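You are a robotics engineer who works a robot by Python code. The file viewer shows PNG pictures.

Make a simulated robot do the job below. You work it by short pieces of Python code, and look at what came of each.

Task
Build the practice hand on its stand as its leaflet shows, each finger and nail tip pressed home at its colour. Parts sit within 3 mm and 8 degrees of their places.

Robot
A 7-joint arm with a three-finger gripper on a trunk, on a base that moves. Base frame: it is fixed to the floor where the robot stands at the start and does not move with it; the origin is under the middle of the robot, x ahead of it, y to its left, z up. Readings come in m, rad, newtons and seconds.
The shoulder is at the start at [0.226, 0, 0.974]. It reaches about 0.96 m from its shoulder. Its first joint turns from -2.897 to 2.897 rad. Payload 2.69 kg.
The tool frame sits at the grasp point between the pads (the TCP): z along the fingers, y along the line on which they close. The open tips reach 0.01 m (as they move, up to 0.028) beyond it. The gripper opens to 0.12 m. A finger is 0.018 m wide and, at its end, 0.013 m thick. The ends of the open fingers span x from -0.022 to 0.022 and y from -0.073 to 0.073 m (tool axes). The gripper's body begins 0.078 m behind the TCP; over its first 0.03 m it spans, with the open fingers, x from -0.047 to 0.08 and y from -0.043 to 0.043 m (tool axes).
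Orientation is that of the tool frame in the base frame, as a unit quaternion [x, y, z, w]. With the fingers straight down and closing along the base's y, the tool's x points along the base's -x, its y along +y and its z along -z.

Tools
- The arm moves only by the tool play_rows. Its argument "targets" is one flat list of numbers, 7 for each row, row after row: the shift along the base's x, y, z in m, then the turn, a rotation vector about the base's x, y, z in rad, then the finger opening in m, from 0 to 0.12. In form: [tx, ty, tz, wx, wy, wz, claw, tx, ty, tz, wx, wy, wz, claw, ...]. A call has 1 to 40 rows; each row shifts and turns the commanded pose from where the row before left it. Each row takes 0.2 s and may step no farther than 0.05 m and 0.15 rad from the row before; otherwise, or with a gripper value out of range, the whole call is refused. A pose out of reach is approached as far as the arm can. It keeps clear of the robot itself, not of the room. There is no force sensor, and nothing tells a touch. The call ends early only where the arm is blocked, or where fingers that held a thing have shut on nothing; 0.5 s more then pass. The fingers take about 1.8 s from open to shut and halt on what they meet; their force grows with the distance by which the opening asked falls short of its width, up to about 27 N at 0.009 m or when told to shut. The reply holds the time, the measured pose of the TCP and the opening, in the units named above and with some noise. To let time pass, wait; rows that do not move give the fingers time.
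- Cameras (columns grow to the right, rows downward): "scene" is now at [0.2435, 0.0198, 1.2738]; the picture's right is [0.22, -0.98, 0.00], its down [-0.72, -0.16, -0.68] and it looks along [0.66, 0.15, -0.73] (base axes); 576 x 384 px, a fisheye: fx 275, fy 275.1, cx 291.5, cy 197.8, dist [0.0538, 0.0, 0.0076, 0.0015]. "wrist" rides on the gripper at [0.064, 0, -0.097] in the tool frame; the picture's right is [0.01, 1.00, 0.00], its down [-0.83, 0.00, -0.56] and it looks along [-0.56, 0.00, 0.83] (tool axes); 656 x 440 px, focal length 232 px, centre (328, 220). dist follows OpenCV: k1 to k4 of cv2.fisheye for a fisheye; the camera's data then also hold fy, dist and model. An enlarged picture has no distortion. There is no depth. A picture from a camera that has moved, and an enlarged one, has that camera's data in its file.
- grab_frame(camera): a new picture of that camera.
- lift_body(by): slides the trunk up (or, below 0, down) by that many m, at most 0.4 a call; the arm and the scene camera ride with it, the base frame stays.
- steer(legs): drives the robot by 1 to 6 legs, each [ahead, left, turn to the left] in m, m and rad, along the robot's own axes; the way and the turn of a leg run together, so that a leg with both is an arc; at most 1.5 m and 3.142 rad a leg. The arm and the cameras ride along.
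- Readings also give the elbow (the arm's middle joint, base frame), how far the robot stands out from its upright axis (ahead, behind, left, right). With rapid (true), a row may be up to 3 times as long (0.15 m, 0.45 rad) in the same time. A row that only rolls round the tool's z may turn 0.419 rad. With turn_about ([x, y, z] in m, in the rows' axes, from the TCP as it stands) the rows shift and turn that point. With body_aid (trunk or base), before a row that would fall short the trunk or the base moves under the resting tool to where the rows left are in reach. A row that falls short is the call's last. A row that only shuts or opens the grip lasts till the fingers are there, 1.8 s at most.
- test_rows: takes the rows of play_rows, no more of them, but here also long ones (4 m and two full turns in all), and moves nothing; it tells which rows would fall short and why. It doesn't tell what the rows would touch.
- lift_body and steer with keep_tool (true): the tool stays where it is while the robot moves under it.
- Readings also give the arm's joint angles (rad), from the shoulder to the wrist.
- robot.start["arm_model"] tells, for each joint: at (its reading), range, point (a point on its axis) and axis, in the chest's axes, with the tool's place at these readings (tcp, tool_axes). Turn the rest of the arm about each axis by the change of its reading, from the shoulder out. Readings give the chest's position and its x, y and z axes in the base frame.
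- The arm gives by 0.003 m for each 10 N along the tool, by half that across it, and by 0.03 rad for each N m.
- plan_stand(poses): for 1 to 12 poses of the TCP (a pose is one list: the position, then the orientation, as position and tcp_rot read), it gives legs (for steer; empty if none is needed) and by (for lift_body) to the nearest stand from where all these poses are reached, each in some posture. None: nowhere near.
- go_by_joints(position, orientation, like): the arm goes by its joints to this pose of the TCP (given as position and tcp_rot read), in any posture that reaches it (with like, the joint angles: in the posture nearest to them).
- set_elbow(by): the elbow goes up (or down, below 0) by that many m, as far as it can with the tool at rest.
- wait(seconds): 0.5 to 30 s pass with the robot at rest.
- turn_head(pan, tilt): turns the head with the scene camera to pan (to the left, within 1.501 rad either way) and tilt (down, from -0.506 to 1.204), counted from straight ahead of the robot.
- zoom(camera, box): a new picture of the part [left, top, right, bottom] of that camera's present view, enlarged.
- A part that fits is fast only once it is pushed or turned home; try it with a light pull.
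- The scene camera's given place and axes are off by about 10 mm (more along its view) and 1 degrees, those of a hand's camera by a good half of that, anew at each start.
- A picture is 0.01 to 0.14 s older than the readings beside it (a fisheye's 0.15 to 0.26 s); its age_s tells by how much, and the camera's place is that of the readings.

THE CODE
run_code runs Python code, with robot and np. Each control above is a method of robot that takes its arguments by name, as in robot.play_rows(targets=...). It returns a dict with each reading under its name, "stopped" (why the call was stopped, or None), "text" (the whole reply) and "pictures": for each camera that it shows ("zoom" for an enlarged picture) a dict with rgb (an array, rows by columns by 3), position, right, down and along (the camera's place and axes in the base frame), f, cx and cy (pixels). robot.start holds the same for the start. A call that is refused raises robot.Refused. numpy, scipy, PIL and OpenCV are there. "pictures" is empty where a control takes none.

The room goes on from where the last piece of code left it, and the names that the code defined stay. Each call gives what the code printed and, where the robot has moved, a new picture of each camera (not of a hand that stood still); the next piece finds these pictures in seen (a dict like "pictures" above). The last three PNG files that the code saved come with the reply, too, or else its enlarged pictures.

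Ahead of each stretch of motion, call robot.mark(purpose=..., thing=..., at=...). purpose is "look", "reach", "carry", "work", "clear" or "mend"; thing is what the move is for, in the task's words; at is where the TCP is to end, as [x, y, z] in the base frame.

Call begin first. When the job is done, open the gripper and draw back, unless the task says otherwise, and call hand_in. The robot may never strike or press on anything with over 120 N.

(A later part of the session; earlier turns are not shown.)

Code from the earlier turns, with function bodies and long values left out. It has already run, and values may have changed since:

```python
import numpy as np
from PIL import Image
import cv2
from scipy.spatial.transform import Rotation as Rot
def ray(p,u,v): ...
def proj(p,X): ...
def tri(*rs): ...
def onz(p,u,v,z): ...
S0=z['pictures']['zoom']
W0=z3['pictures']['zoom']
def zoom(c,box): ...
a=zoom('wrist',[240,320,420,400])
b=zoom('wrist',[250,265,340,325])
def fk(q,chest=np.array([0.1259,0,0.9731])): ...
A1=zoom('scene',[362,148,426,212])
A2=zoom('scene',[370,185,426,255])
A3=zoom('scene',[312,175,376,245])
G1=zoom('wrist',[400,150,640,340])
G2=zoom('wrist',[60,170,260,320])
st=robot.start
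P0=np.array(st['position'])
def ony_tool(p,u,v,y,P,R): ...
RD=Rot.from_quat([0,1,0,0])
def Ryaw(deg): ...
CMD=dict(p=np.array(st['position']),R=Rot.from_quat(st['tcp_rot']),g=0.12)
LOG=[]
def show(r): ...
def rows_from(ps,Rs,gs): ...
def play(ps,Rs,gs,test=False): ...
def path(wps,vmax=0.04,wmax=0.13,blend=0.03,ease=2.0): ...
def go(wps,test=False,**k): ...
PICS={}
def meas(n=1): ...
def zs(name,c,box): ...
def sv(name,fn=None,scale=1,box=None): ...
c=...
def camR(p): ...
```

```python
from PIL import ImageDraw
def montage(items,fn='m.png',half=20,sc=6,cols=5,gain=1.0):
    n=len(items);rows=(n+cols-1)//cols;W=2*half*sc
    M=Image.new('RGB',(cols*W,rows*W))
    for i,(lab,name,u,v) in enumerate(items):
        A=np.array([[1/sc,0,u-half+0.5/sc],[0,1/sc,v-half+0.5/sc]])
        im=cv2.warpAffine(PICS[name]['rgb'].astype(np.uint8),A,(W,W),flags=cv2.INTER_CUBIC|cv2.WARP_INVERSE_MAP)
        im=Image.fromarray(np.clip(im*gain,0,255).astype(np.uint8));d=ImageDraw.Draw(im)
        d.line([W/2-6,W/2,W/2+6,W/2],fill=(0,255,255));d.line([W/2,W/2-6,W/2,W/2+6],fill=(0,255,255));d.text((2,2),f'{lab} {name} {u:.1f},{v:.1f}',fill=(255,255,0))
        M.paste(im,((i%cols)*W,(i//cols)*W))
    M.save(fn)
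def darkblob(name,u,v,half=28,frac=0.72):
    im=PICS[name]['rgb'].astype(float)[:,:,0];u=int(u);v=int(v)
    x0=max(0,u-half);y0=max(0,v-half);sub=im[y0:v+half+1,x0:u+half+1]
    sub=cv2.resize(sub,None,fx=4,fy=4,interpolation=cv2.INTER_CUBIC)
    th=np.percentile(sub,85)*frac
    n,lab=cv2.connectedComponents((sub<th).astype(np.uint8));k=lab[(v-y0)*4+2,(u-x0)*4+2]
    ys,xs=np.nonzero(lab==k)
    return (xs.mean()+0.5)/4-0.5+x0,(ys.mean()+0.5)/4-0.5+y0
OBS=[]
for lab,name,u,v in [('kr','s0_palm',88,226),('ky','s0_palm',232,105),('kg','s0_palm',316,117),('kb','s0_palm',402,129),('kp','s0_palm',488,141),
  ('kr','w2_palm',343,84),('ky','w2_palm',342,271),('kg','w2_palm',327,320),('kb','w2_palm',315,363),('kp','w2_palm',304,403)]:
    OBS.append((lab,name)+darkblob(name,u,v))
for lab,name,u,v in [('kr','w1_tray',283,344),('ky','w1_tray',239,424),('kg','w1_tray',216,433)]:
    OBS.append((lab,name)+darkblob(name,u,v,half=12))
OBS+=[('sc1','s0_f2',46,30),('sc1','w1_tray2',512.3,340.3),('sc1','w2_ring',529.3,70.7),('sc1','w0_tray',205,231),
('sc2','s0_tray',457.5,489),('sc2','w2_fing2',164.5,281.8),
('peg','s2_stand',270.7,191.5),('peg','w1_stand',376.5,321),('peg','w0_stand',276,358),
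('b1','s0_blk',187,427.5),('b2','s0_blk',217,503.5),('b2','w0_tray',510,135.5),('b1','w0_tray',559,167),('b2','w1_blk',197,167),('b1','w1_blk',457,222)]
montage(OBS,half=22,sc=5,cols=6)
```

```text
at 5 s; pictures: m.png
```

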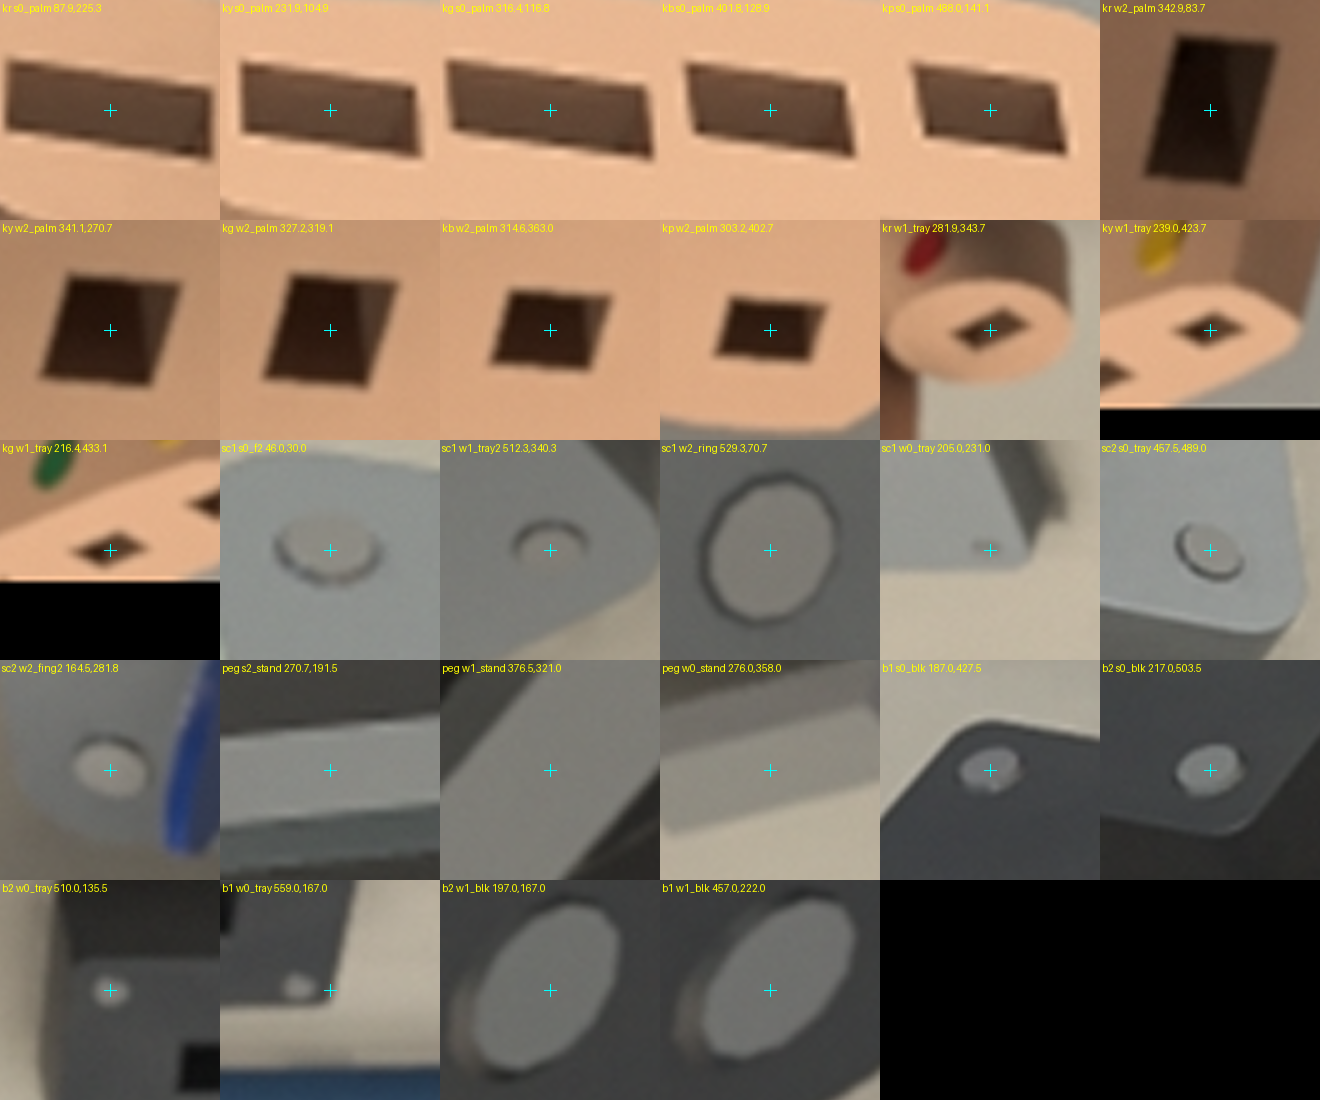

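```python
from scipy.optimize import least_squares
fix={('b1','w0_tray'):(552.6,166.3),('sc1','w0_tray'):(204.3,231.3),('sc1','s0_f2'):(45.8,29.2),('b2','w1_blk'):(196.3,166.3),('b1','w1_blk'):(458.6,219.6),('peg','s2_stand'):(270.9,191.2),('peg','w0_stand'):(276,357.5),('peg','w1_stand'):(376.8,320.6),('sc2','w2_fing2'):(164.5,281.4),('b2','s0_blk'):(216.3,503.3)}
OBS=[(l,n)+fix.get((l,n),(u,v)) for l,n,u,v in OBS]
# nominal mount
MP0=np.array([0.0643,-0.0001,-0.097]);MR0=Rot.from_rotvec(np.radians([-26.38,-26.355,86.92]))
STOPS={}
def toolest(r,p=None):
    Pm=np.array(r['position']);Rm=Rot.from_quat(r['tcp_rot'])
    Pf,Rf,_=fk(np.array(r['joint angles']),np.array(r['chest position']));Rf=Rot.from_matrix(Rf)
    out=[(Pm,Rm),(Pf,Rf)]
    if p is not None:
        Rc=Rot.from_matrix(camR(p))*MR0.inv();out.append((p['position']-Rc.apply(MP0),Rc))
    return out
FKB=np.array([0.0005,-0.0005,0.0012])
def addstop(k,r,p):
    e=toolest(r,p)
    P=0.45*e[0][0]+0.25*(e[1][0]+FKB)+0.3*e[2][0]
    STOPS[k]=dict(P=P,R=Rot.concatenate([x[1] for x in e]).mean(),e=e,gap=r['finger_gap'],cmd=p['cmd'])
addstop('0',st,PICS['w0_tray']);addstop('1',LOG[0][1],PICS['w1_tray']);addstop('2',LOG[1][1],PICS['w2_ring'])
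for k,s in STOPS.items():
    for P,R in s['e']: print(k,(P-s['cmd'][0])*1000,np.degrees((R*s['cmd'][1].inv()).as_rotvec()))
zs('w2_padR','wrist',[380,148,490,222+14]);zs('w2_padL','wrist',[180,165,290,239])
sv('w2_padR',scale=1.5);sv('w2_padL',scale=1.5)
montage([('a','w0_g1',187,42),('b','w0_g1',163,116),('c','w0_g1',152,148),('d','w0_g1',136,207),('e','w0_g2',466,64),('f','w0_g2',492,146)],half=25,sc=8,cols=3,gain=2)
```

```text
0 [0. 0. 0.] [0. 0. 0.]
0 [ 0.302   0.5804 -0.86  ] [-0.011  -0.0356 -0.0018]
0 [0.0623 0.0418 0.7414] [-0.0071 -0.0369  0.048 ]
1 [-0.7  0.8 -0.2] [ 0.1092 -0.0344 -0.0224]
1 [-1.6188  1.3467 -1.1184] [ 0.0553 -0.0176 -0.0653]
1 [-2.1469  1.1015  0.0208] [ 0.0906  0.0229 -0.0575]
2 [ 0.2 -0.7  0.5] [-0.0978  0.2368  0.1885]
2 [ 0.0966 -0.2822 -1.44  ] [-0.0956  0.3159  0.0936]
2 [ 0.323  -0.8758 -0.5357] [-0.084   0.1859  0.1707]
at 5 s; pictures: w2_padR.png, w2_padL.png, m.png
```

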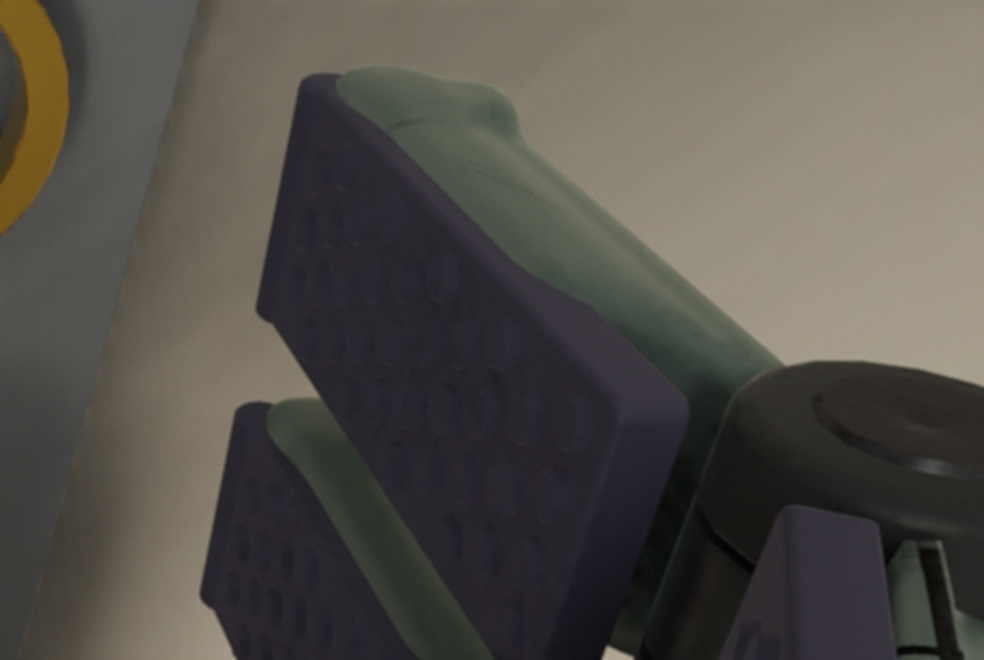

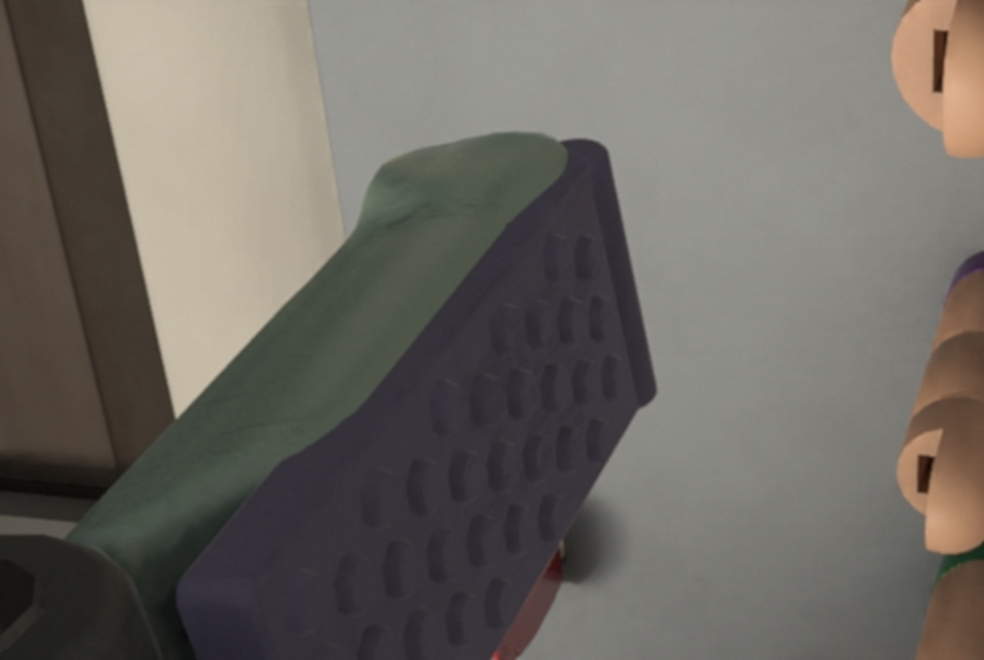

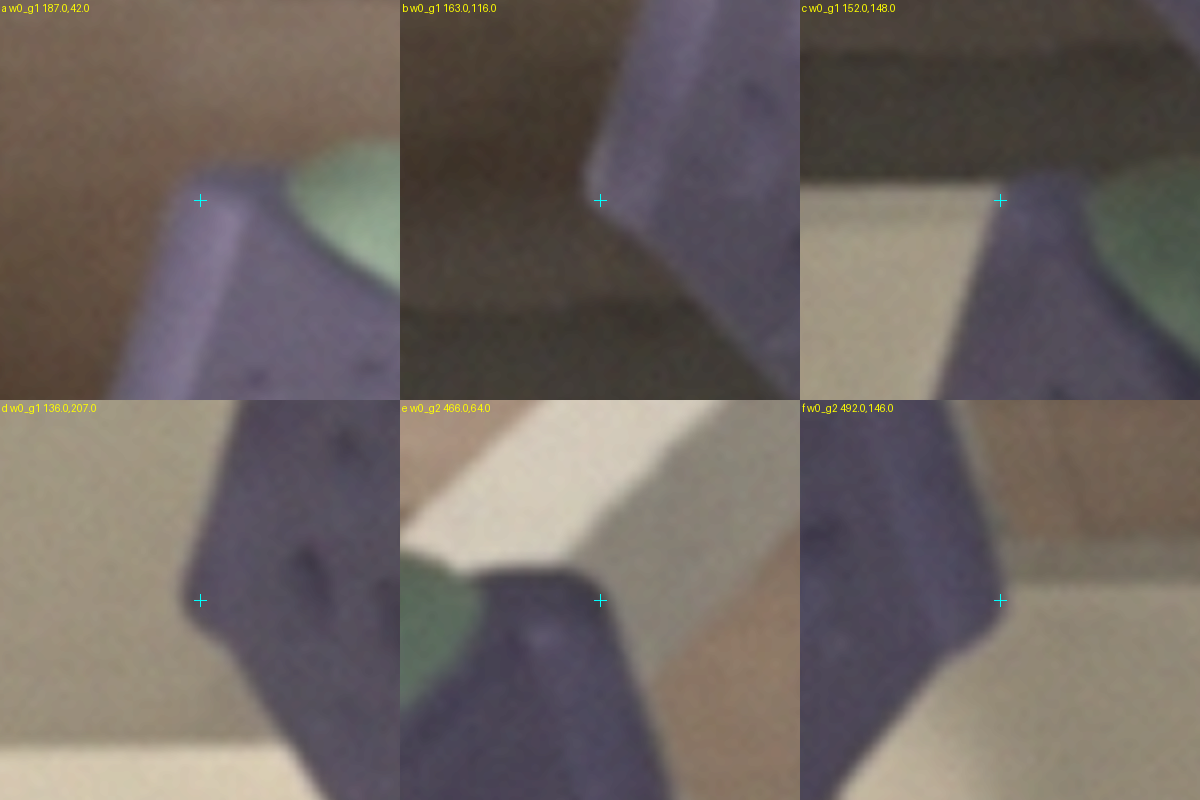

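```python
PADS=[('w0_g1',1,1,1,185.0,38.5),('w0_g1',1,1,-1,160.3,115.5),('w0_g1',1,-1,1,152,144.5),('w0_g1',1,-1,-1,133,208),('w0_g2',-1,0,1,465,60),('w0_g2',-1,0,-1,493.3,148.5)]
for n,s,c_,e,u,v in [('w2_padR',1,1,1,301,75),('w2_padR',1,1,-1,254,317),('w2_padR',1,-1,1,236,403),('w2_padR',1,-1,-1,198,604),('w2_padL',-1,0,1,606,140),('w2_padL',-1,0,-1,659,400)]:
    PADS.append((n,s,c_,e,(u+.5)/1.5-.5,(v+.5)/1.5-.5))
def sid(name): return name.split('_')[0][1:]
CAL=dict(w=np.zeros(6),s=np.zeros(6),d={},f=np.zeros(2))
def cam(name,C=None):
    C=C or CAL;p=PICS[name];k=sid(name)
    if p['cam']=='wrist':
        P,R=tool(k,C)
        pos=P+R.apply(MP0+C['w'][:3]);M=(R*Rot.from_rotvec(C['w'][3:])*MR0).as_matrix()
    else:
        pos=p['position']+C['s'][:3];M=Rot.from_rotvec(C['s'][3:]).as_matrix()@camR(p)
    return dict(position=pos,right=M[:,0],down=M[:,1],along=M[:,2],f=p['f'],cx=p['cx']-0.5,cy=p['cy']-0.5)
def tool(k,C=None):
    C=C or CAL;s=STOPS[k];d=C['d'].get(k,np.zeros(6))
    return s['P']+d[:3],Rot.from_rotvec(d[3:])*s['R']
PTS={}
def BA(verbose=True,usepads=True):
    global CAL,PTS
    labs=sorted({o[0] for o in OBS if sum(x[0]==o[0] for x in OBS)>1});ks=sorted({sid(o[1]) for o in OBS if o[1][0]=='w'})
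    pk=sorted({sid(p[0]) for p in PADS})
    X0=[tri(*[ray(cam(n),u,v) for l,n,u,v in OBS if l==lab])[0] for lab in labs]
    def unpack(x):
        C=dict(w=x[:6],s=x[6:12],d={k:x[12+6*i:18+6*i] for i,k in enumerate(ks)});o=12+6*len(ks)
        return C,x[o:o+3],dict(zip(pk,x[o+3:o+3+len(pk)])),dict(zip(labs,x[o+3+len(pk):].reshape(-1,3)))
    names={o[1] for o in OBS}|{p[0] for p in PADS}
    def res(x,det=False):
        C,pp,zt,X=unpack(x);cs={n:cam(n,C) for n in names};r=[];D=[]
        for l,n,u,v in OBS:
            if l not in X: continue
            e=proj(cs[n],X[l])[0]-[u,v];r+=list(e/0.6);D.append((l,n,e))
        for n,s,c_,e_,u,v in PADS:
            k=sid(n);P,R=tool(k,C)
            e=proj(cs[n],P+R.apply([c_*(0.013+pp[0])+e_*(0.009+pp[1]),s*(STOPS[k]['gap']/2+pp[2]),zt[k]]))[0]-[u,v];r+=list(e/(PICS[n]['f']/400 if usepads else 1e3));D.append(('pad',n,e))
        r+=list(C['w'][:3]/0.004)+list(C['w'][3:]/0.008)+list(C['s'][:3]/0.01)+list(C['s'][3:]/0.015)
        for k in ks: r+=list(C['d'][k][:3]/0.0003)+list(C['d'][k][3:]/0.0007)
        r+=list(pp/0.0004)+[(zt['0']-0.01)/0.0007]
        return D if det else np.array(r)
    x0=np.r_[CAL['w'],CAL['s'],np.zeros(6*len(ks)),np.zeros(3),np.full(len(pk),0.015),np.ravel(X0)]
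    sol=least_squares(res,x0,x_scale=0.001,loss='soft_l1',f_scale=2)
    C,pp,zt,X=unpack(sol.x);CAL=C;PTS=X
    sd=np.sqrt(np.diag(np.linalg.inv(sol.jac.T@sol.jac)))
    print('cost',sol.cost,len(sol.fun),'w',C['w'][:3]*1000,np.degrees(C['w'][3:]),'sd',sd[:3]*1000,np.degrees(sd[3:6]));print('s',C['s'][:3]*1000,np.degrees(C['s'][3:]),'sd',sd[6:9]*1000,np.degrees(sd[9:12]));print('pads',pp*1000,zt)
    if verbose:
        for k in ks: print(k,C['d'][k][:3]*1000,np.degrees(C['d'][k][3:]))
        for l in labs: print(l,X[l])
    for l,n,e in res(sol.x,True):
        if np.linalg.norm(e)>(1.2 if l!='pad' else 3): print('  res',l,n,e)
BA(usepads=False,verbose=False);BA()
```

```text
cost 7.438972779185801 114 w [-2.8976 -2.1583 -0.8203] [0.2505 0.2206 0.2   ] sd [2.2671 2.1764 3.7712] [0.1677 0.0977 0.2787]
s [ 4.0302  3.7917 -5.2625] [-0.639  -1.0418  1.1965] sd [2.2755 2.0419 4.2414] [0.128  0.1839 0.2752]
pads [-0.  0. -0.] {'0': np.float64(0.009999959637894785), '2': np.float64(0.02058069045358429)}
  res pad w0_g1 [14.2888 -4.1079]
  res pad w0_g1 [14.1237 -4.1488]
  res pad w0_g1 [12.6323 -2.844 ]
  res pad w0_g1 [11.9292 -5.3616]
  res pad w0_g2 [27.791  -4.9176]
  res pad w0_g2 [24.6236 -7.1102]
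  res pad w2_padR [34.6238 -1.5601]
  res pad w2_padR [32.1243 -5.2908]
  res pad w2_padR [30.6884 -0.036 ]
  res pad w2_padR [28.7882 -7.1743]
  res pad w2_padL [43.0185 -1.0943]
  res pad w2_padL [38.806  -7.0097]
cost 11.465854493895069 114 w [-2.7767  1.9424  1.0762] [0.3213 0.2078 0.3045] sd [0.4412 0.3017 0.9133] [0.1187 0.0793 0.0728]
s [ 3.4716  5.8396 -4.736 ] [-0.7363 -0.9938  1.0437] sd [1.6016 1.7405 1.8041] [0.1137 0.1772 0.1385]
pads [-0.0895  0.1866  0.0464] {'0': np.float64(0.009941645275012153), '2': np.float64(0.0217361533933821)}
0 [-0.0546  0.126   0.0679] [ 0.0237 -0.0004  0.0042]
1 [ 0.0307 -0.3917 -0.1338] [-0.0447  0.0095  0.0045]
2 [0.0207 0.2117 0.0677] [ 0.018  -0.0086 -0.0131]
b1 [0.6373 0.4821 0.8039]
b2 [0.5903 0.4329 0.8039]
kb [ 0.7529 -0.1221  0.9144]
kg [ 0.7523 -0.1     0.9144]
kp [ 0.7534 -0.1442  0.9144]
kr [ 0.7511 -0.0508  0.8664]
ky [ 0.7517 -0.0779  0.9145]
peg [0.6402 0.2474 0.8368]
sc1 [0.7727 0.0851 0.795 ]
sc2 [ 0.5874 -0.1701  0.7946]
at 5 s; pictures: none, as the robot has not moved
```

```python
def rect(name,O,ex,ey,xr,yr,sc=8,grid=5,gain=1.0,lab=True):
    """plane through O; image right = ex, image up = ey; xr, yr in mm"""
    O=np.array(O,float);ex=np.array(ex,float);ey=np.array(ey,float)
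    xs=np.arange(xr[0]*sc,xr[1]*sc)/sc;ys=np.arange(yr[1]*sc,yr[0]*sc,-1)/sc
    X=O+xs[None,:,None]*ex/1000+ys[:,None,None]*ey/1000
    uv=proj(cam(name),X.reshape(-1,3)).reshape(len(ys),len(xs),2).astype(np.float32)
    im=cv2.remap(PICS[name]['rgb'].astype(np.uint8),uv[...,0],uv[...,1],cv2.INTER_CUBIC)
    im=Image.fromarray(np.clip(im*gain,0,255).astype(np.uint8))
    if grid:
        d=ImageDraw.Draw(im,'RGBA')
        for x in range(int(np.ceil(xr[0]/grid))*grid,int(xr[1])+1,grid):
            u=(x-xr[0])*sc;d.line([u,0,u,im.height],fill=(0,255,255,150 if x==0 else 60))
            if lab and (grid*sc>=30 or x%(2*grid)==0): d.text((u+2,im.height-12),str(x),fill=(255,255,0,255))
        for y in range(int(np.ceil(yr[0]/grid))*grid,int(yr[1])+1,grid):
            v=(yr[1]-y)*sc;d.line([0,v,im.width,v],fill=(0,255,255,150 if y==0 else 60))
            if lab: d.text((2,v+1),str(y),fill=(255,255,0,255))
        d.text((30,2),name,fill=(255,255,255,255))
    return im
def hcat(ims,fn,cols=None):
    cols=cols or len(ims);w=max(i.width for i in ims)+4;h=max(i.height for i in ims)+4
    M=Image.new('RGB',(w*cols,h*((len(ims)+cols-1)//cols)))
    for k,i in enumerate(ims): M.paste(i,((k%cols)*w,(k//cols)*h))
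    M.save(fn)
def fr(deg):
    t=np.radians(deg);return np.array([np.cos(t),np.sin(t),0]),np.array([-np.sin(t),np.cos(t),0])
EZ=np.array([0,0,1.]);EX=np.array([1.,0,0]);EY=np.array([0,1.,0])
def T2(*a): return tri(*[ray(cam(n),u,v) for n,u,v in a])
print('ring',T2(('w2_ring',347,317),('s0_f2',241,113.5),('w1_tray2',351,371)))
print('pegbase L',T2(('s2_stand',372/1.5,398/1.5),('w1_stand',364,231)),'R',T2(('s2_stand',474/1.5,388/1.5),('w1_stand',306,302)))
print('pegtop L',T2(('s2_stand',355/1.5,320/1.5),('w1_stand',389,269)),'R',T2(('s2_stand',463/1.5,311/1.5),('w1_stand',327,342)))
hcat([rect(n,[0.738,0.022,0.805],-EY,EX,(-35,35),(-35,35),sc=6) for n in ['w2_ring','s0_f2','w1_tray2']],'a.png')
hcat([rect(n,[0.6402,0.2474,0.8105],-EY,EX,(-30,30),(-30,30),sc=7,gain=2.5) for n in ['w1_stand','s2_stand','w0_stand']],'b.png')
hcat([rect(n,[0.6402,0.2474,0.798],-EY,EX,(-60,60),(-60,60),sc=4,gain=2) for n in ['w1_stand','s2_stand','w0_stand']],'c.png')
```

```text
ring (array([0.7391, 0.0187, 0.8042]), [0.0006939899796467569, 0.0005555410129985011, 0.00025290675425201827])
pegbase L (array([0.6322, 0.2546, 0.8124]), [0.00010428856613082698, 0.00010428856613068693]) R (array([0.6398, 0.2364, 0.8126]), [0.00032858350518728997, 0.0003285835051874661])
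pegtop L (array([0.6323, 0.2547, 0.834 ]), [0.00015506141679462294, 0.00015506141679443678]) R (array([0.6406, 0.2364, 0.8329]), [0.00011624934149945883, 0.00011624934149950954])
at 5 s; pictures: a.png, b.png, c.png
```

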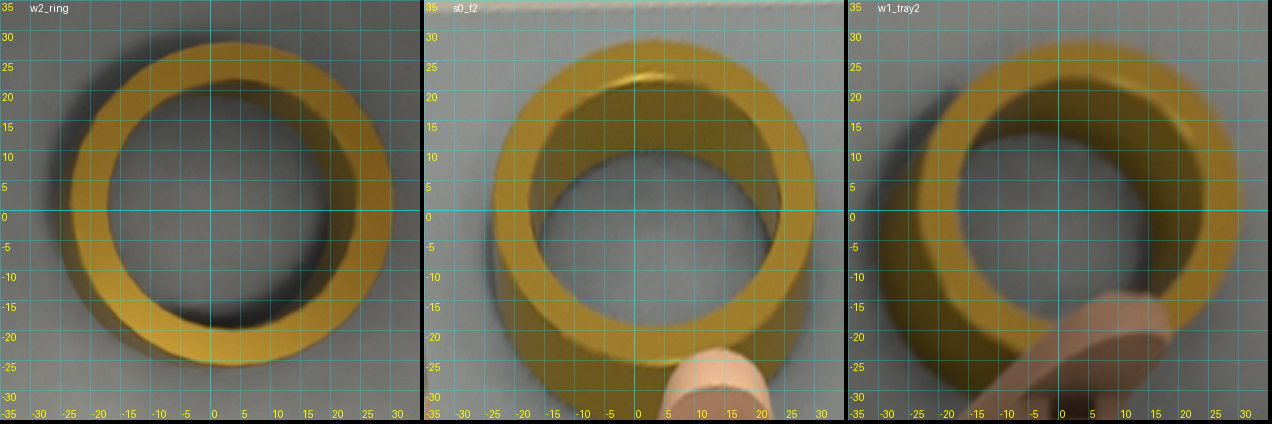

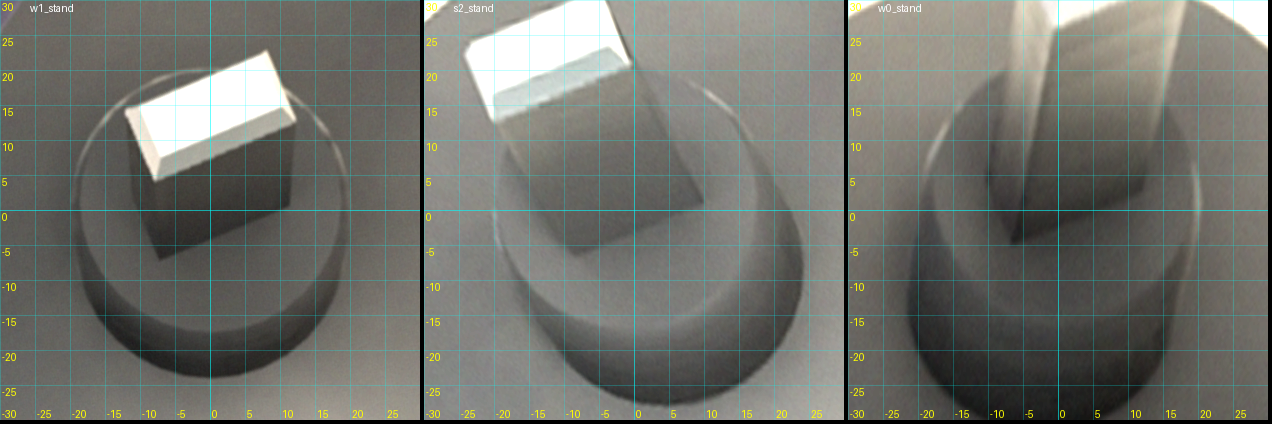

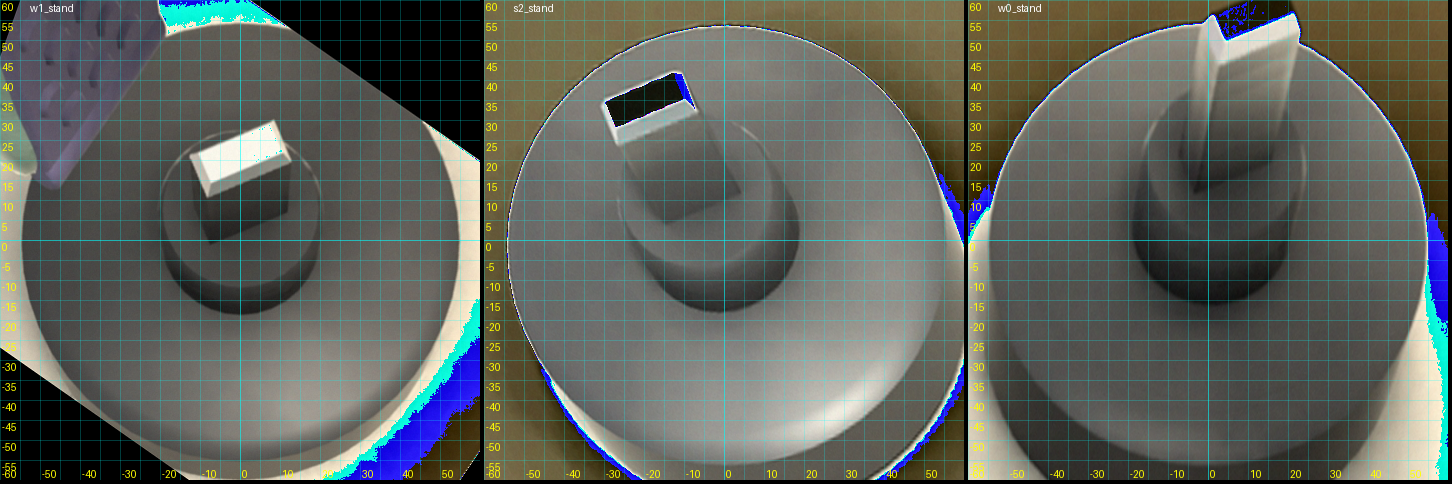

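```python
tx,ty=fr(1.47)
print('blue slot',T2(('w2_fing',375,168),('s0_f2',77,127.5),('w1_tray2',303,326)))
print('red slot',T2(('w2_fing',393,378),('s0_f2',256,224),('w1_tray2',213,334)))
print('purple slot',T2(('w2_fing2',508/1.5,180/1.5),('s0_f2',454,238),('w1_tray2',118,401)))
print('green slot',T2(('w2_fing2',486/1.5,445/1.5),('s0_f1',217,125),('w1_tray',156,307.5)))
print('yellow slot',T2(('w2_fing2',494/1.5,569/1.5),('s0_f1',407,184),('w1_tray',114,321)))
O=np.array([0.667,-0.043,0.794])
hcat([rect('s0_f2',O,-ty,EZ,(-125,20),(-15,85),sc=7),rect('s0_f1',O,-ty,EZ,(35,125),(-15,85),sc=7)],'a.png',cols=1)
O=np.array([0.603,-0.043,0.794])
hcat([rect('s1_tray',O,-ty,EZ,(-120,15),(-10,35),sc=10),rect('s0_f1',O,-ty,EZ,(35,125),(-10,35),sc=10)],'b.png',cols=1)
PALM0=np.array([0.7526,-0.11105,0.7944])
hcat([rect('s0_palm',PALM0,-ty,EZ,(-80,55),(-20,135),sc=5),rect('w2_palm',PALM0+[0,0,0.12],-ty,tx,(-60,55),(-25,25),sc=5)],'c.png')
```

```text
blue slot (array([0.6641, 0.0614, 0.86  ]), [0.00011001831204218864, 0.0003777193570380543, 0.0002907697980062631])
red slot (array([0.6653, 0.0093, 0.8343]), [9.229798095960628e-05, 0.00026718632170284496, 0.0002027029585716203])
purple slot (array([ 0.6665, -0.043 ,  0.8419]), [0.00020579114242177574, 0.00035109567442354316, 0.00040642586917073677])
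green slot (array([ 0.6684, -0.0948,  0.8659]), [0.0009121166000940255, 0.0008757061050866376, 0.001487416502633831])
yellow slot (array([ 0.6695, -0.1471,  0.8557]), [0.0006772697163381625, 0.0007950272470187253, 0.0011863469881130682])
at 5 s; pictures: a.png, b.png, c.png
```

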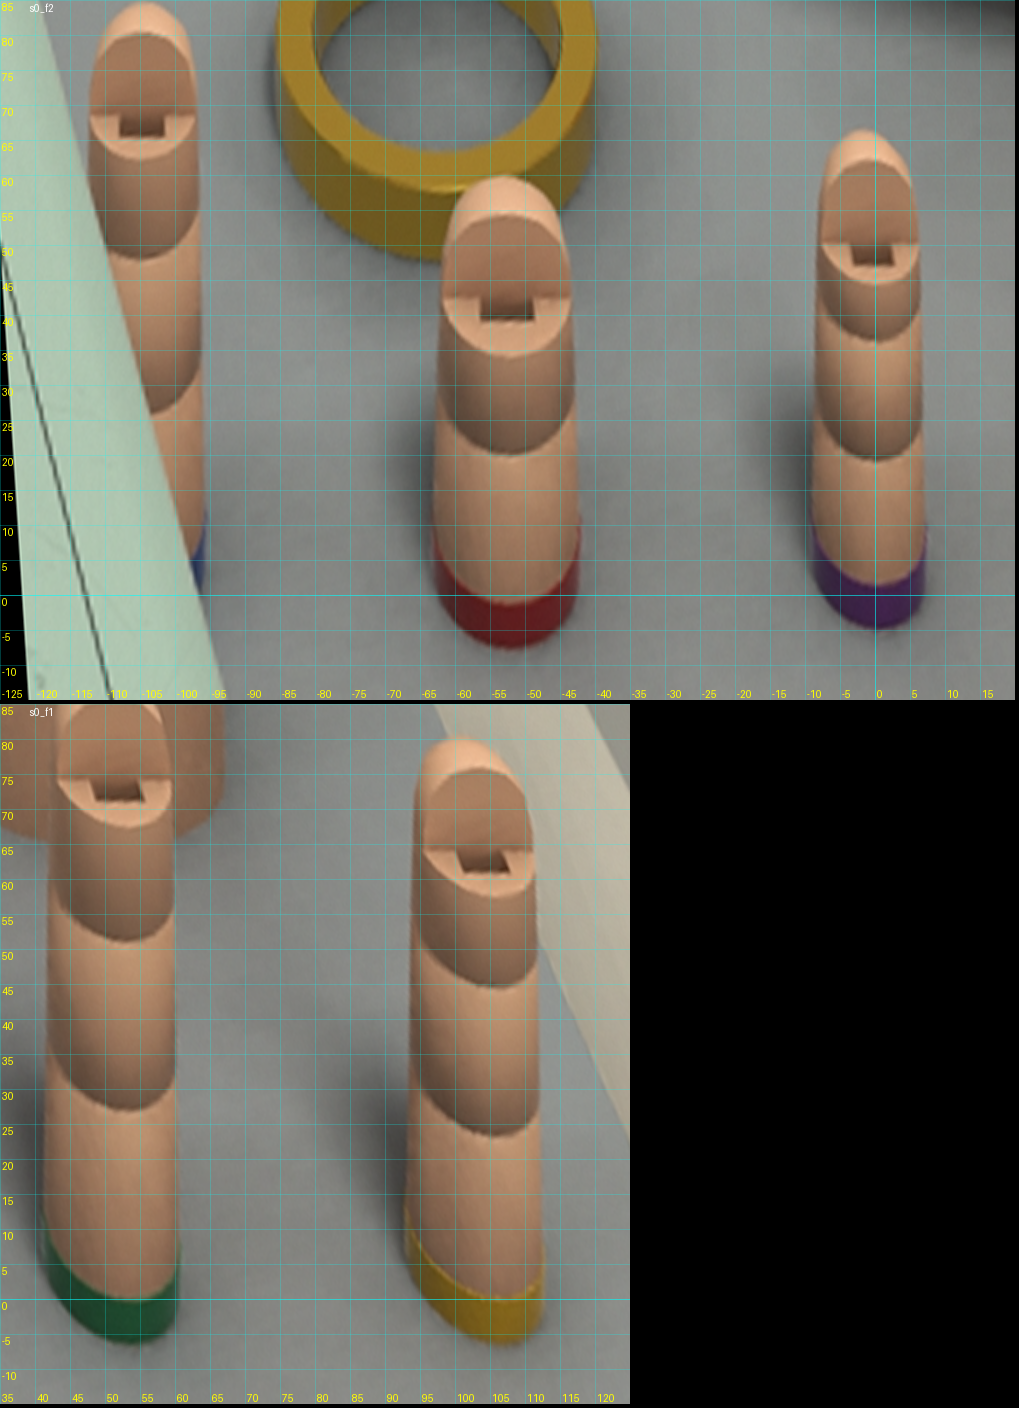

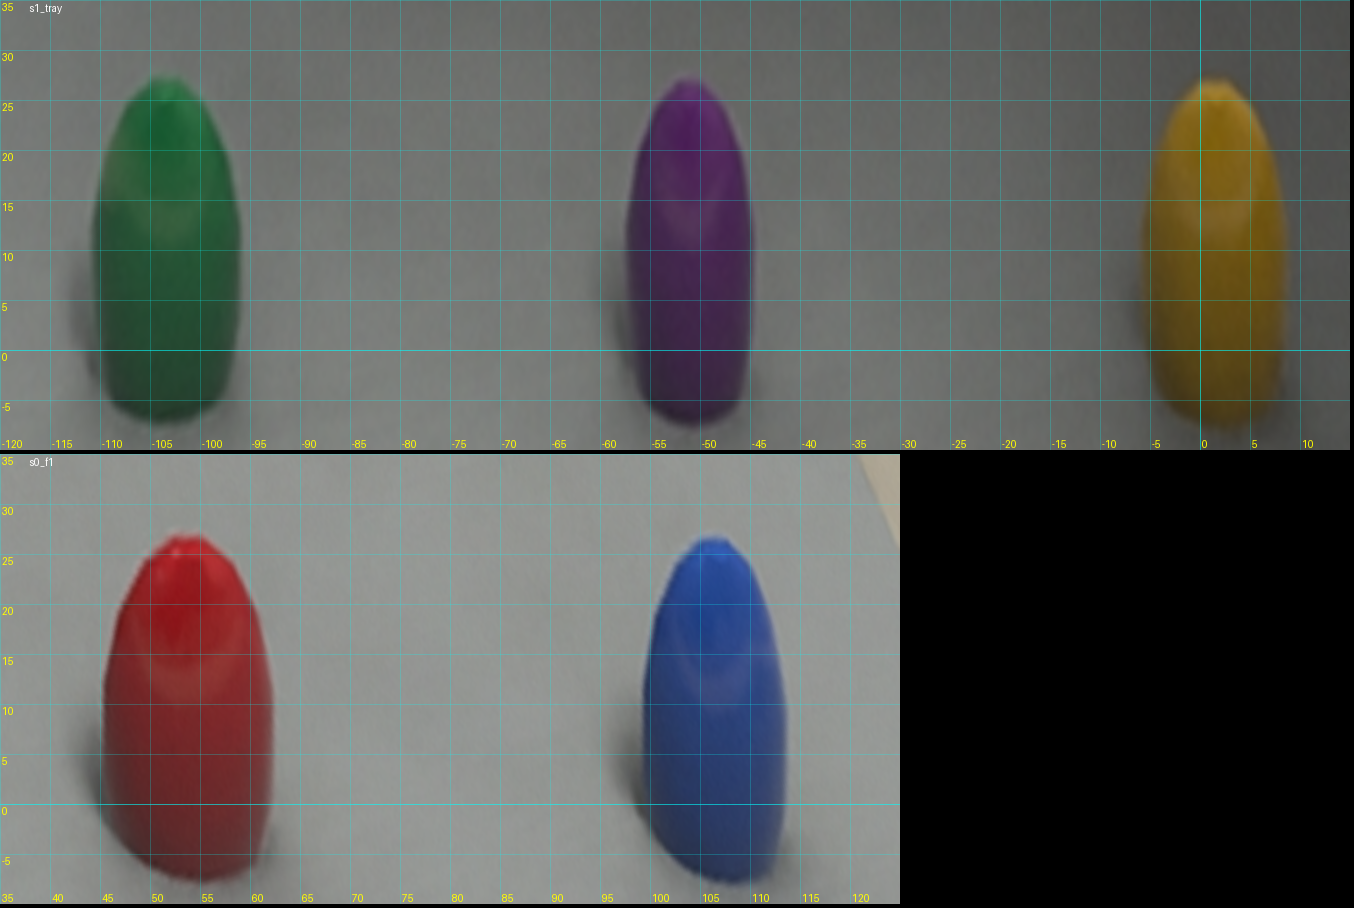

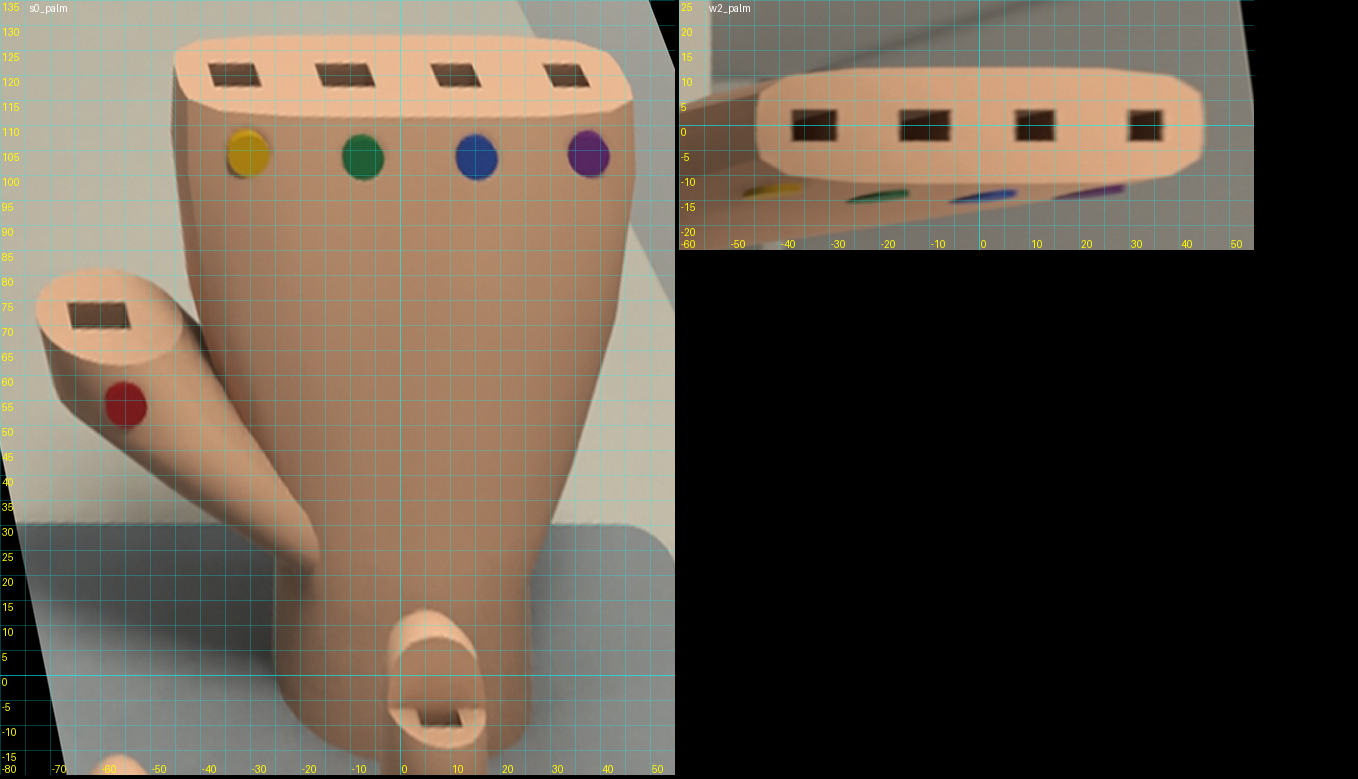

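```python
def tipz(g): return 0.028-0.065+np.sqrt(0.065**2-(g/2-0.015)**2)
NS=[2]
def stop():
    NS[0]+=1;k=str(NS[0]);r=LOG[-1][1]
    p=robot.grab_frame(camera='wrist')['pictures']['wrist'];p['cam']='wrist';p['cmd']=(CMD['p'].copy(),CMD['R']);PICS['w'+k+'_full']=p
    addstop(k,r,p);P,R=tool(k)
    print('stop',k,'tool',P,'off mm',(P-CMD['p'])*1000,'rot off',np.degrees((R*CMD['R'].inv()).as_rotvec()))
    return k
def zat(c,tag,X,w=None,k=None):
    """zoom of camera c about world point X"""
    k=k or str(NS[0]);nm=c[0]+k+'_full'
    if c=='wrist':
        u,v=proj(cam(nm),X)[0];w=w or 110;h=w*440/656;W,H=656,440
    else:
        p=robot.grab_frame(camera='scene')['pictures']['scene'];M=Rot.from_rotvec(CAL['s'][3:]).as_matrix()@camR(p)
        q=dict(p);q.update(position=p['position']+CAL['s'][:3],right=M[:,0],down=M[:,1],along=M[:,2]);u,v=proj(q,X)[0];w=w or 64;h=w;W,H=576,384
    u=np.clip(u,w/2,W-w/2);v=np.clip(v,h/2,H-h/2)
    zs(c[0]+k+'_'+tag,c,[u-w/2,v-h/2,u+w/2,v+h/2]);return c[0]+k+'_'+tag
RING=np.array([0.7392,0.0184,0.794])
robot.mark(purpose='reach',thing='wrist ring',at=[0.7392,0.0184,0.8245])
r=go([([0.7392,0.0184,0.905],Ryaw(-102),0.068),([0.7392,0.0184,0.8245],None,None)],vmax=0.022,blend=0.02)
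k=stop()
zat('wrist','ring',RING,260);zat('scene','ring',RING+[0,0,0.02],64)
```

```text
t 7.0 stopped None pos [0.7396 0.0178 0.8254] err mm [ 0.4 -0.6  0.9] rot err deg [ 0.1612 -0.0169 -0.018 ] gap 0.0687
  q [0.84, 1.717, -1.478, 1.724, -1.41, 1.637, -0.464] elbow [0.4898, -0.2404, 1.0298] chest [0.1259, 0.0001, 0.9736]
stop 3 tool [0.7401 0.0174 0.8252] off mm [ 0.9352 -1.037   0.6962] rot off [ 0.0809 -0.0094  0.0273]
at 7 s; pictures: scene, wrist, 048_zoom.png, 050_zoom.png
```

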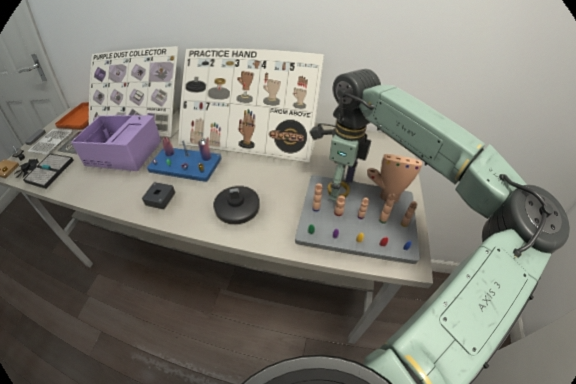

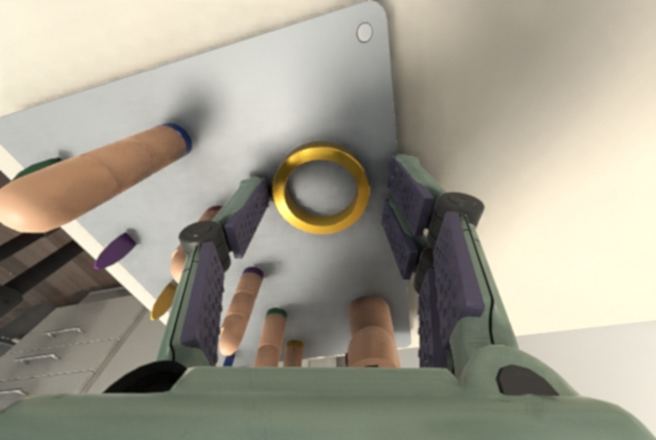

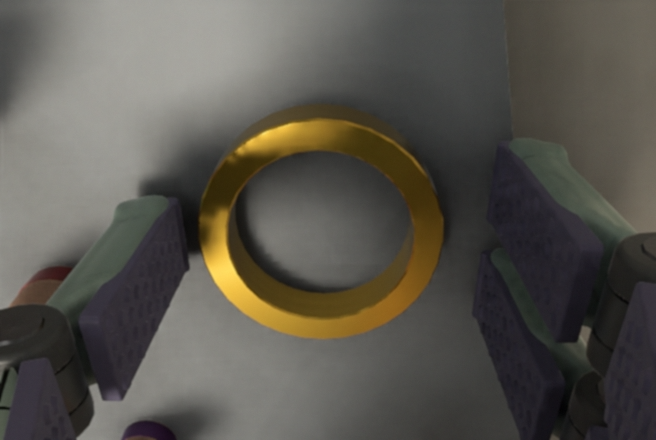

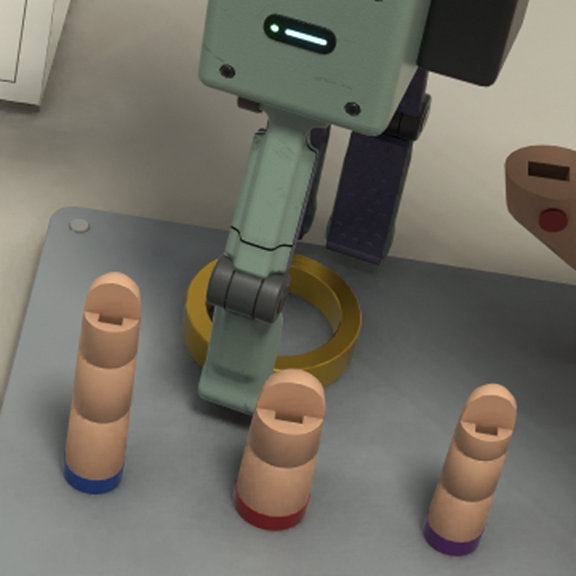

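```python
zat('wrist','sc',PTS['sc1'],110);zs('w3_nail','wrist',[80,215,190,289]);zs('w3_blue','wrist',[0,105,210,246])
P,R=tool('3')
def padpt(k,s,c_,e_,zt=None):
    P,R=tool(k);g=STOPS[k]['gap'];return P+R.apply([c_*0.013+e_*0.0091,s*g/2,zt or tipz(g)])
it=[]
for s,c_,e_ in [(1,1,1),(1,1,-1),(1,-1,1),(1,-1,-1),(-1,0,1),(-1,0,-1)]:
    it.append((f'{s}{c_}{e_}','w3_ring',*proj(cam('w3_ring'),padpt('3',s,c_,e_))[0]))
for s,c_,e_ in [(1,-1,1),(1,-1,-1)]:
    it.append((f'{s}{c_}{e_}','s3_ring',*proj(cam('s3_ring'),padpt('3',s,c_,e_))[0]))
montage(it,half=18,sc=8,cols=4,gain=1.5)
hcat([rect('w3_ring',[0.7392,0.0184,0.805],-EY,EX,(-35,35),(-35,35),sc=8),rect('w3_sc',PTS['sc1'],-EY,EX,(-10,10),(-10,10),sc=28,grid=1)],'a.png')
sv('w3_nail')
```

```text
at 7 s; pictures: m.png, a.png, w3_nail.png
```

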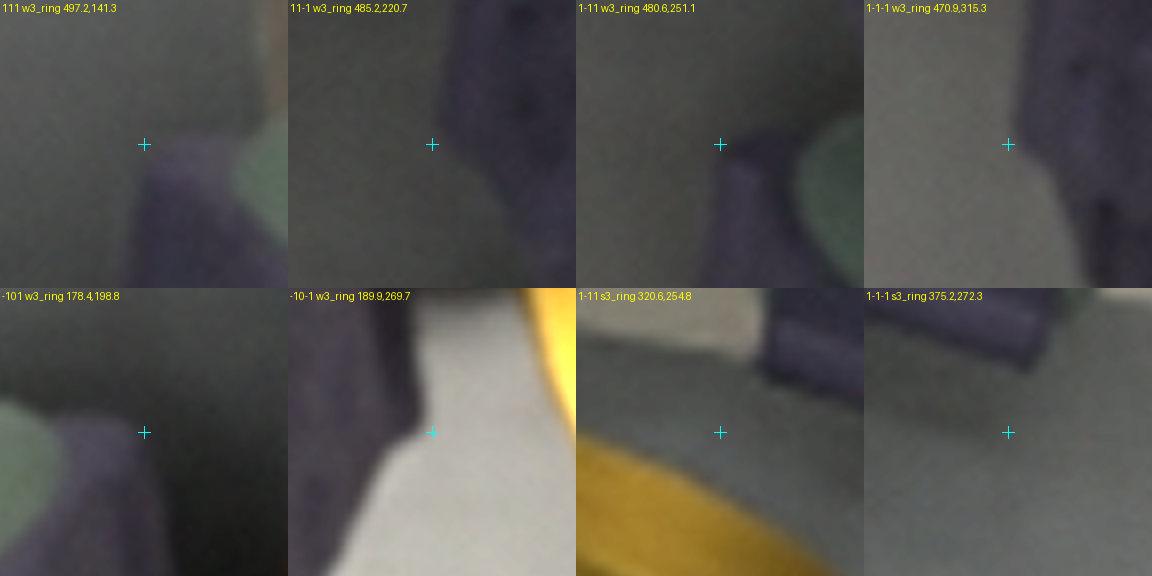

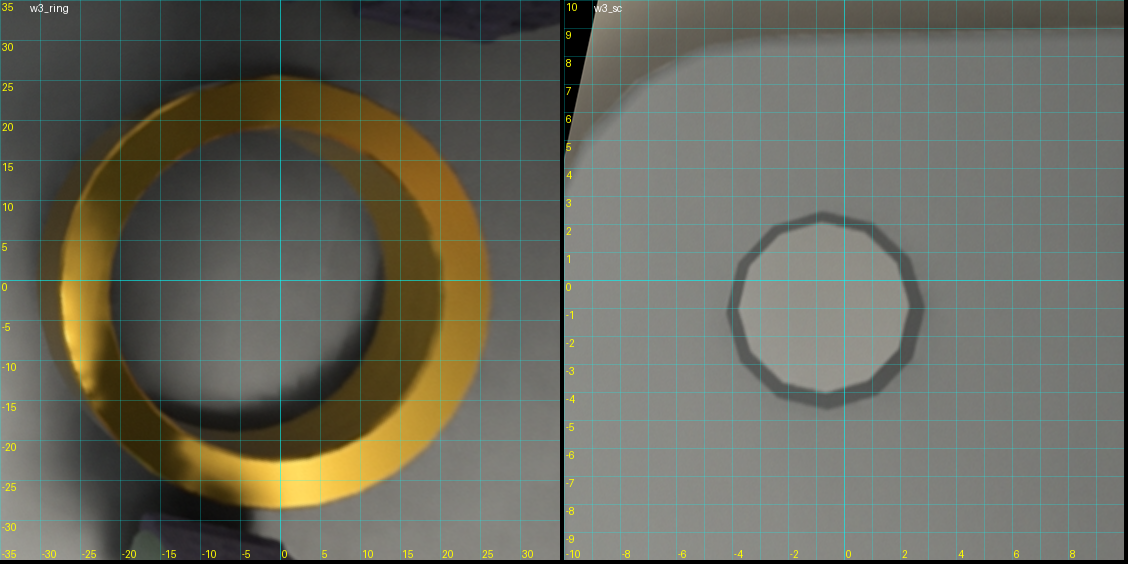

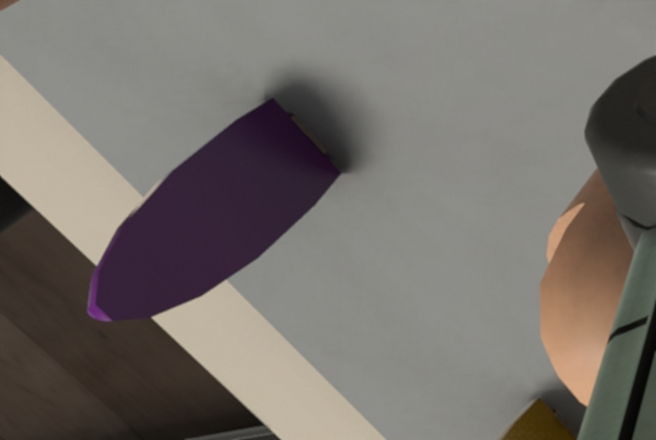

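```python
def obs_rect(lab,name,O,ex,ey,x,y):
    u,v=proj(cam(name),np.array(O)+np.array(ex)*x/1000+np.array(ey)*y/1000)[0];OBS.append((lab,name,u,v))
obs_rect('sc1','w3_sc',PTS['sc1'],-EY,EX,-0.72,-0.96)
obs_rect('ring','w3_ring',[0.7392,0.0184,0.805],-EY,EX,-0.62,-1.62)
obs_rect('ring','w2_ring',[0.738,0.022,0.805],-EY,EX,3.6,1.1)
obs_rect('ring','s0_f2',[0.738,0.022,0.805],-EY,EX,3.4,1.35)
obs_rect('ring','w1_tray2',[0.738,0.022,0.805],-EY,EX,3.7,1.3)
PADS+=[('w3_ring',1,1,1,497.2,140.2),('w3_ring',1,1,-1,485.8,220.2),('w3_ring',1,-1,1,480.6,249.8),('w3_ring',1,-1,-1,471.2,315.6),('w3_ring',-1,0,1,177.3,197),('w3_ring',-1,0,-1,189.2,269.2),('s3_ring',1,-1,1,325.6,248.3),('s3_ring',1,-1,-1,378.4,265.2)]
BA()
```

```text
cost 17.126302334795646 146 w [-2.9874  2.1852  1.0761] [0.43   0.2647 0.2819] sd [0.3731 0.2424 0.8463] [0.0977 0.0663 0.0625]
s [ 4.5027  5.8017 -5.236 ] [-0.7489 -0.9518  1.1207] sd [1.4864 1.646  1.6109] [0.1058 0.1591 0.1239]
pads [-0.0704  0.1879  0.0463] {'0': np.float64(0.009944623098837752), '2': np.float64(0.02169385980343804), '3': np.float64(0.02518960407136889)}
0 [-0.0304  0.1513  0.0911] [ 0.0293 -0.0038  0.0075]
1 [ 0.0648 -0.3377 -0.1621] [-0.0396  0.0071  0.0064]
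2 [-0.3344  0.4728  0.0419] [ 0.0239  0.0068 -0.0135]
3 [ 0.2804 -0.2476  0.0292] [-0.0032 -0.0012  0.0045]
b1 [0.6369 0.4819 0.8035]
b2 [0.5899 0.4327 0.8036]
kb [ 0.7524 -0.1211  0.9146]
kg [ 0.7518 -0.0991  0.9146]
kp [ 0.7529 -0.1432  0.9146]
kr [ 0.7504 -0.0501  0.8667]
ky [ 0.7512 -0.077   0.9147]
peg [0.6399 0.2473 0.8367]
ring [0.7381 0.0192 0.806 ]
sc1 [0.7719 0.0855 0.7953]
sc2 [ 0.5872 -0.1691  0.7954]
  res pad s3_ring [-2.6862  5.7651]
  res pad s3_ring [-0.2903  6.6911]
at 7 s; pictures: none, as the robot has not moved
```

```python
print(proj(cam('s3_ring'),PTS['sc1']))
def grip(g,dp=None):
    ps=[];gs=[]
    if dp is not None:
        ps.append(CMD['p']+np.array(dp));gs.append(g)
    ps.append(ps[-1] if ps else CMD['p'].copy());gs.append(g)
    return play(ps,[CMD['R']]*len(ps),gs)
robot.mark(purpose='reach',thing='wrist ring',at=[0.7378,0.0195,0.824])
r=grip(0.044,[-0.0014,0.0011,-0.0005])
k=stop()
zat('wrist','ring',RING,260);zat('scene','ring',RING+[0,0,0.02],64)
P,R=tool(k)
hcat([rect(f'w{k}_ring',[P[0],P[1],0.806],-EY,EX,(-35,35),(-35,35),sc=10),Image.fromarray(PICS[f's{k}_ring']['rgb'])],'a.png')
```

```text
[[ 78.5402 225.2884]]
t 7.6 stopped None pos [0.7396 0.0199 0.8247] err mm [1.8 0.4 0.7] rot err deg [ 0.1611 -0.0169  0.071 ] gap 0.0528
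  q [0.84, 1.717, -1.48, 1.731, -1.41, 1.635, -0.459] elbow [0.4904, -0.2419, 1.0304] chest [0.1259, 0.0001, 0.9736]
stop 4 tool [0.7395 0.0195 0.8242] off mm [ 1.7233 -0.0016  0.2388] rot off [0.0611 0.0311 0.0562]
at 8 s; pictures: scene, wrist, a.png
```

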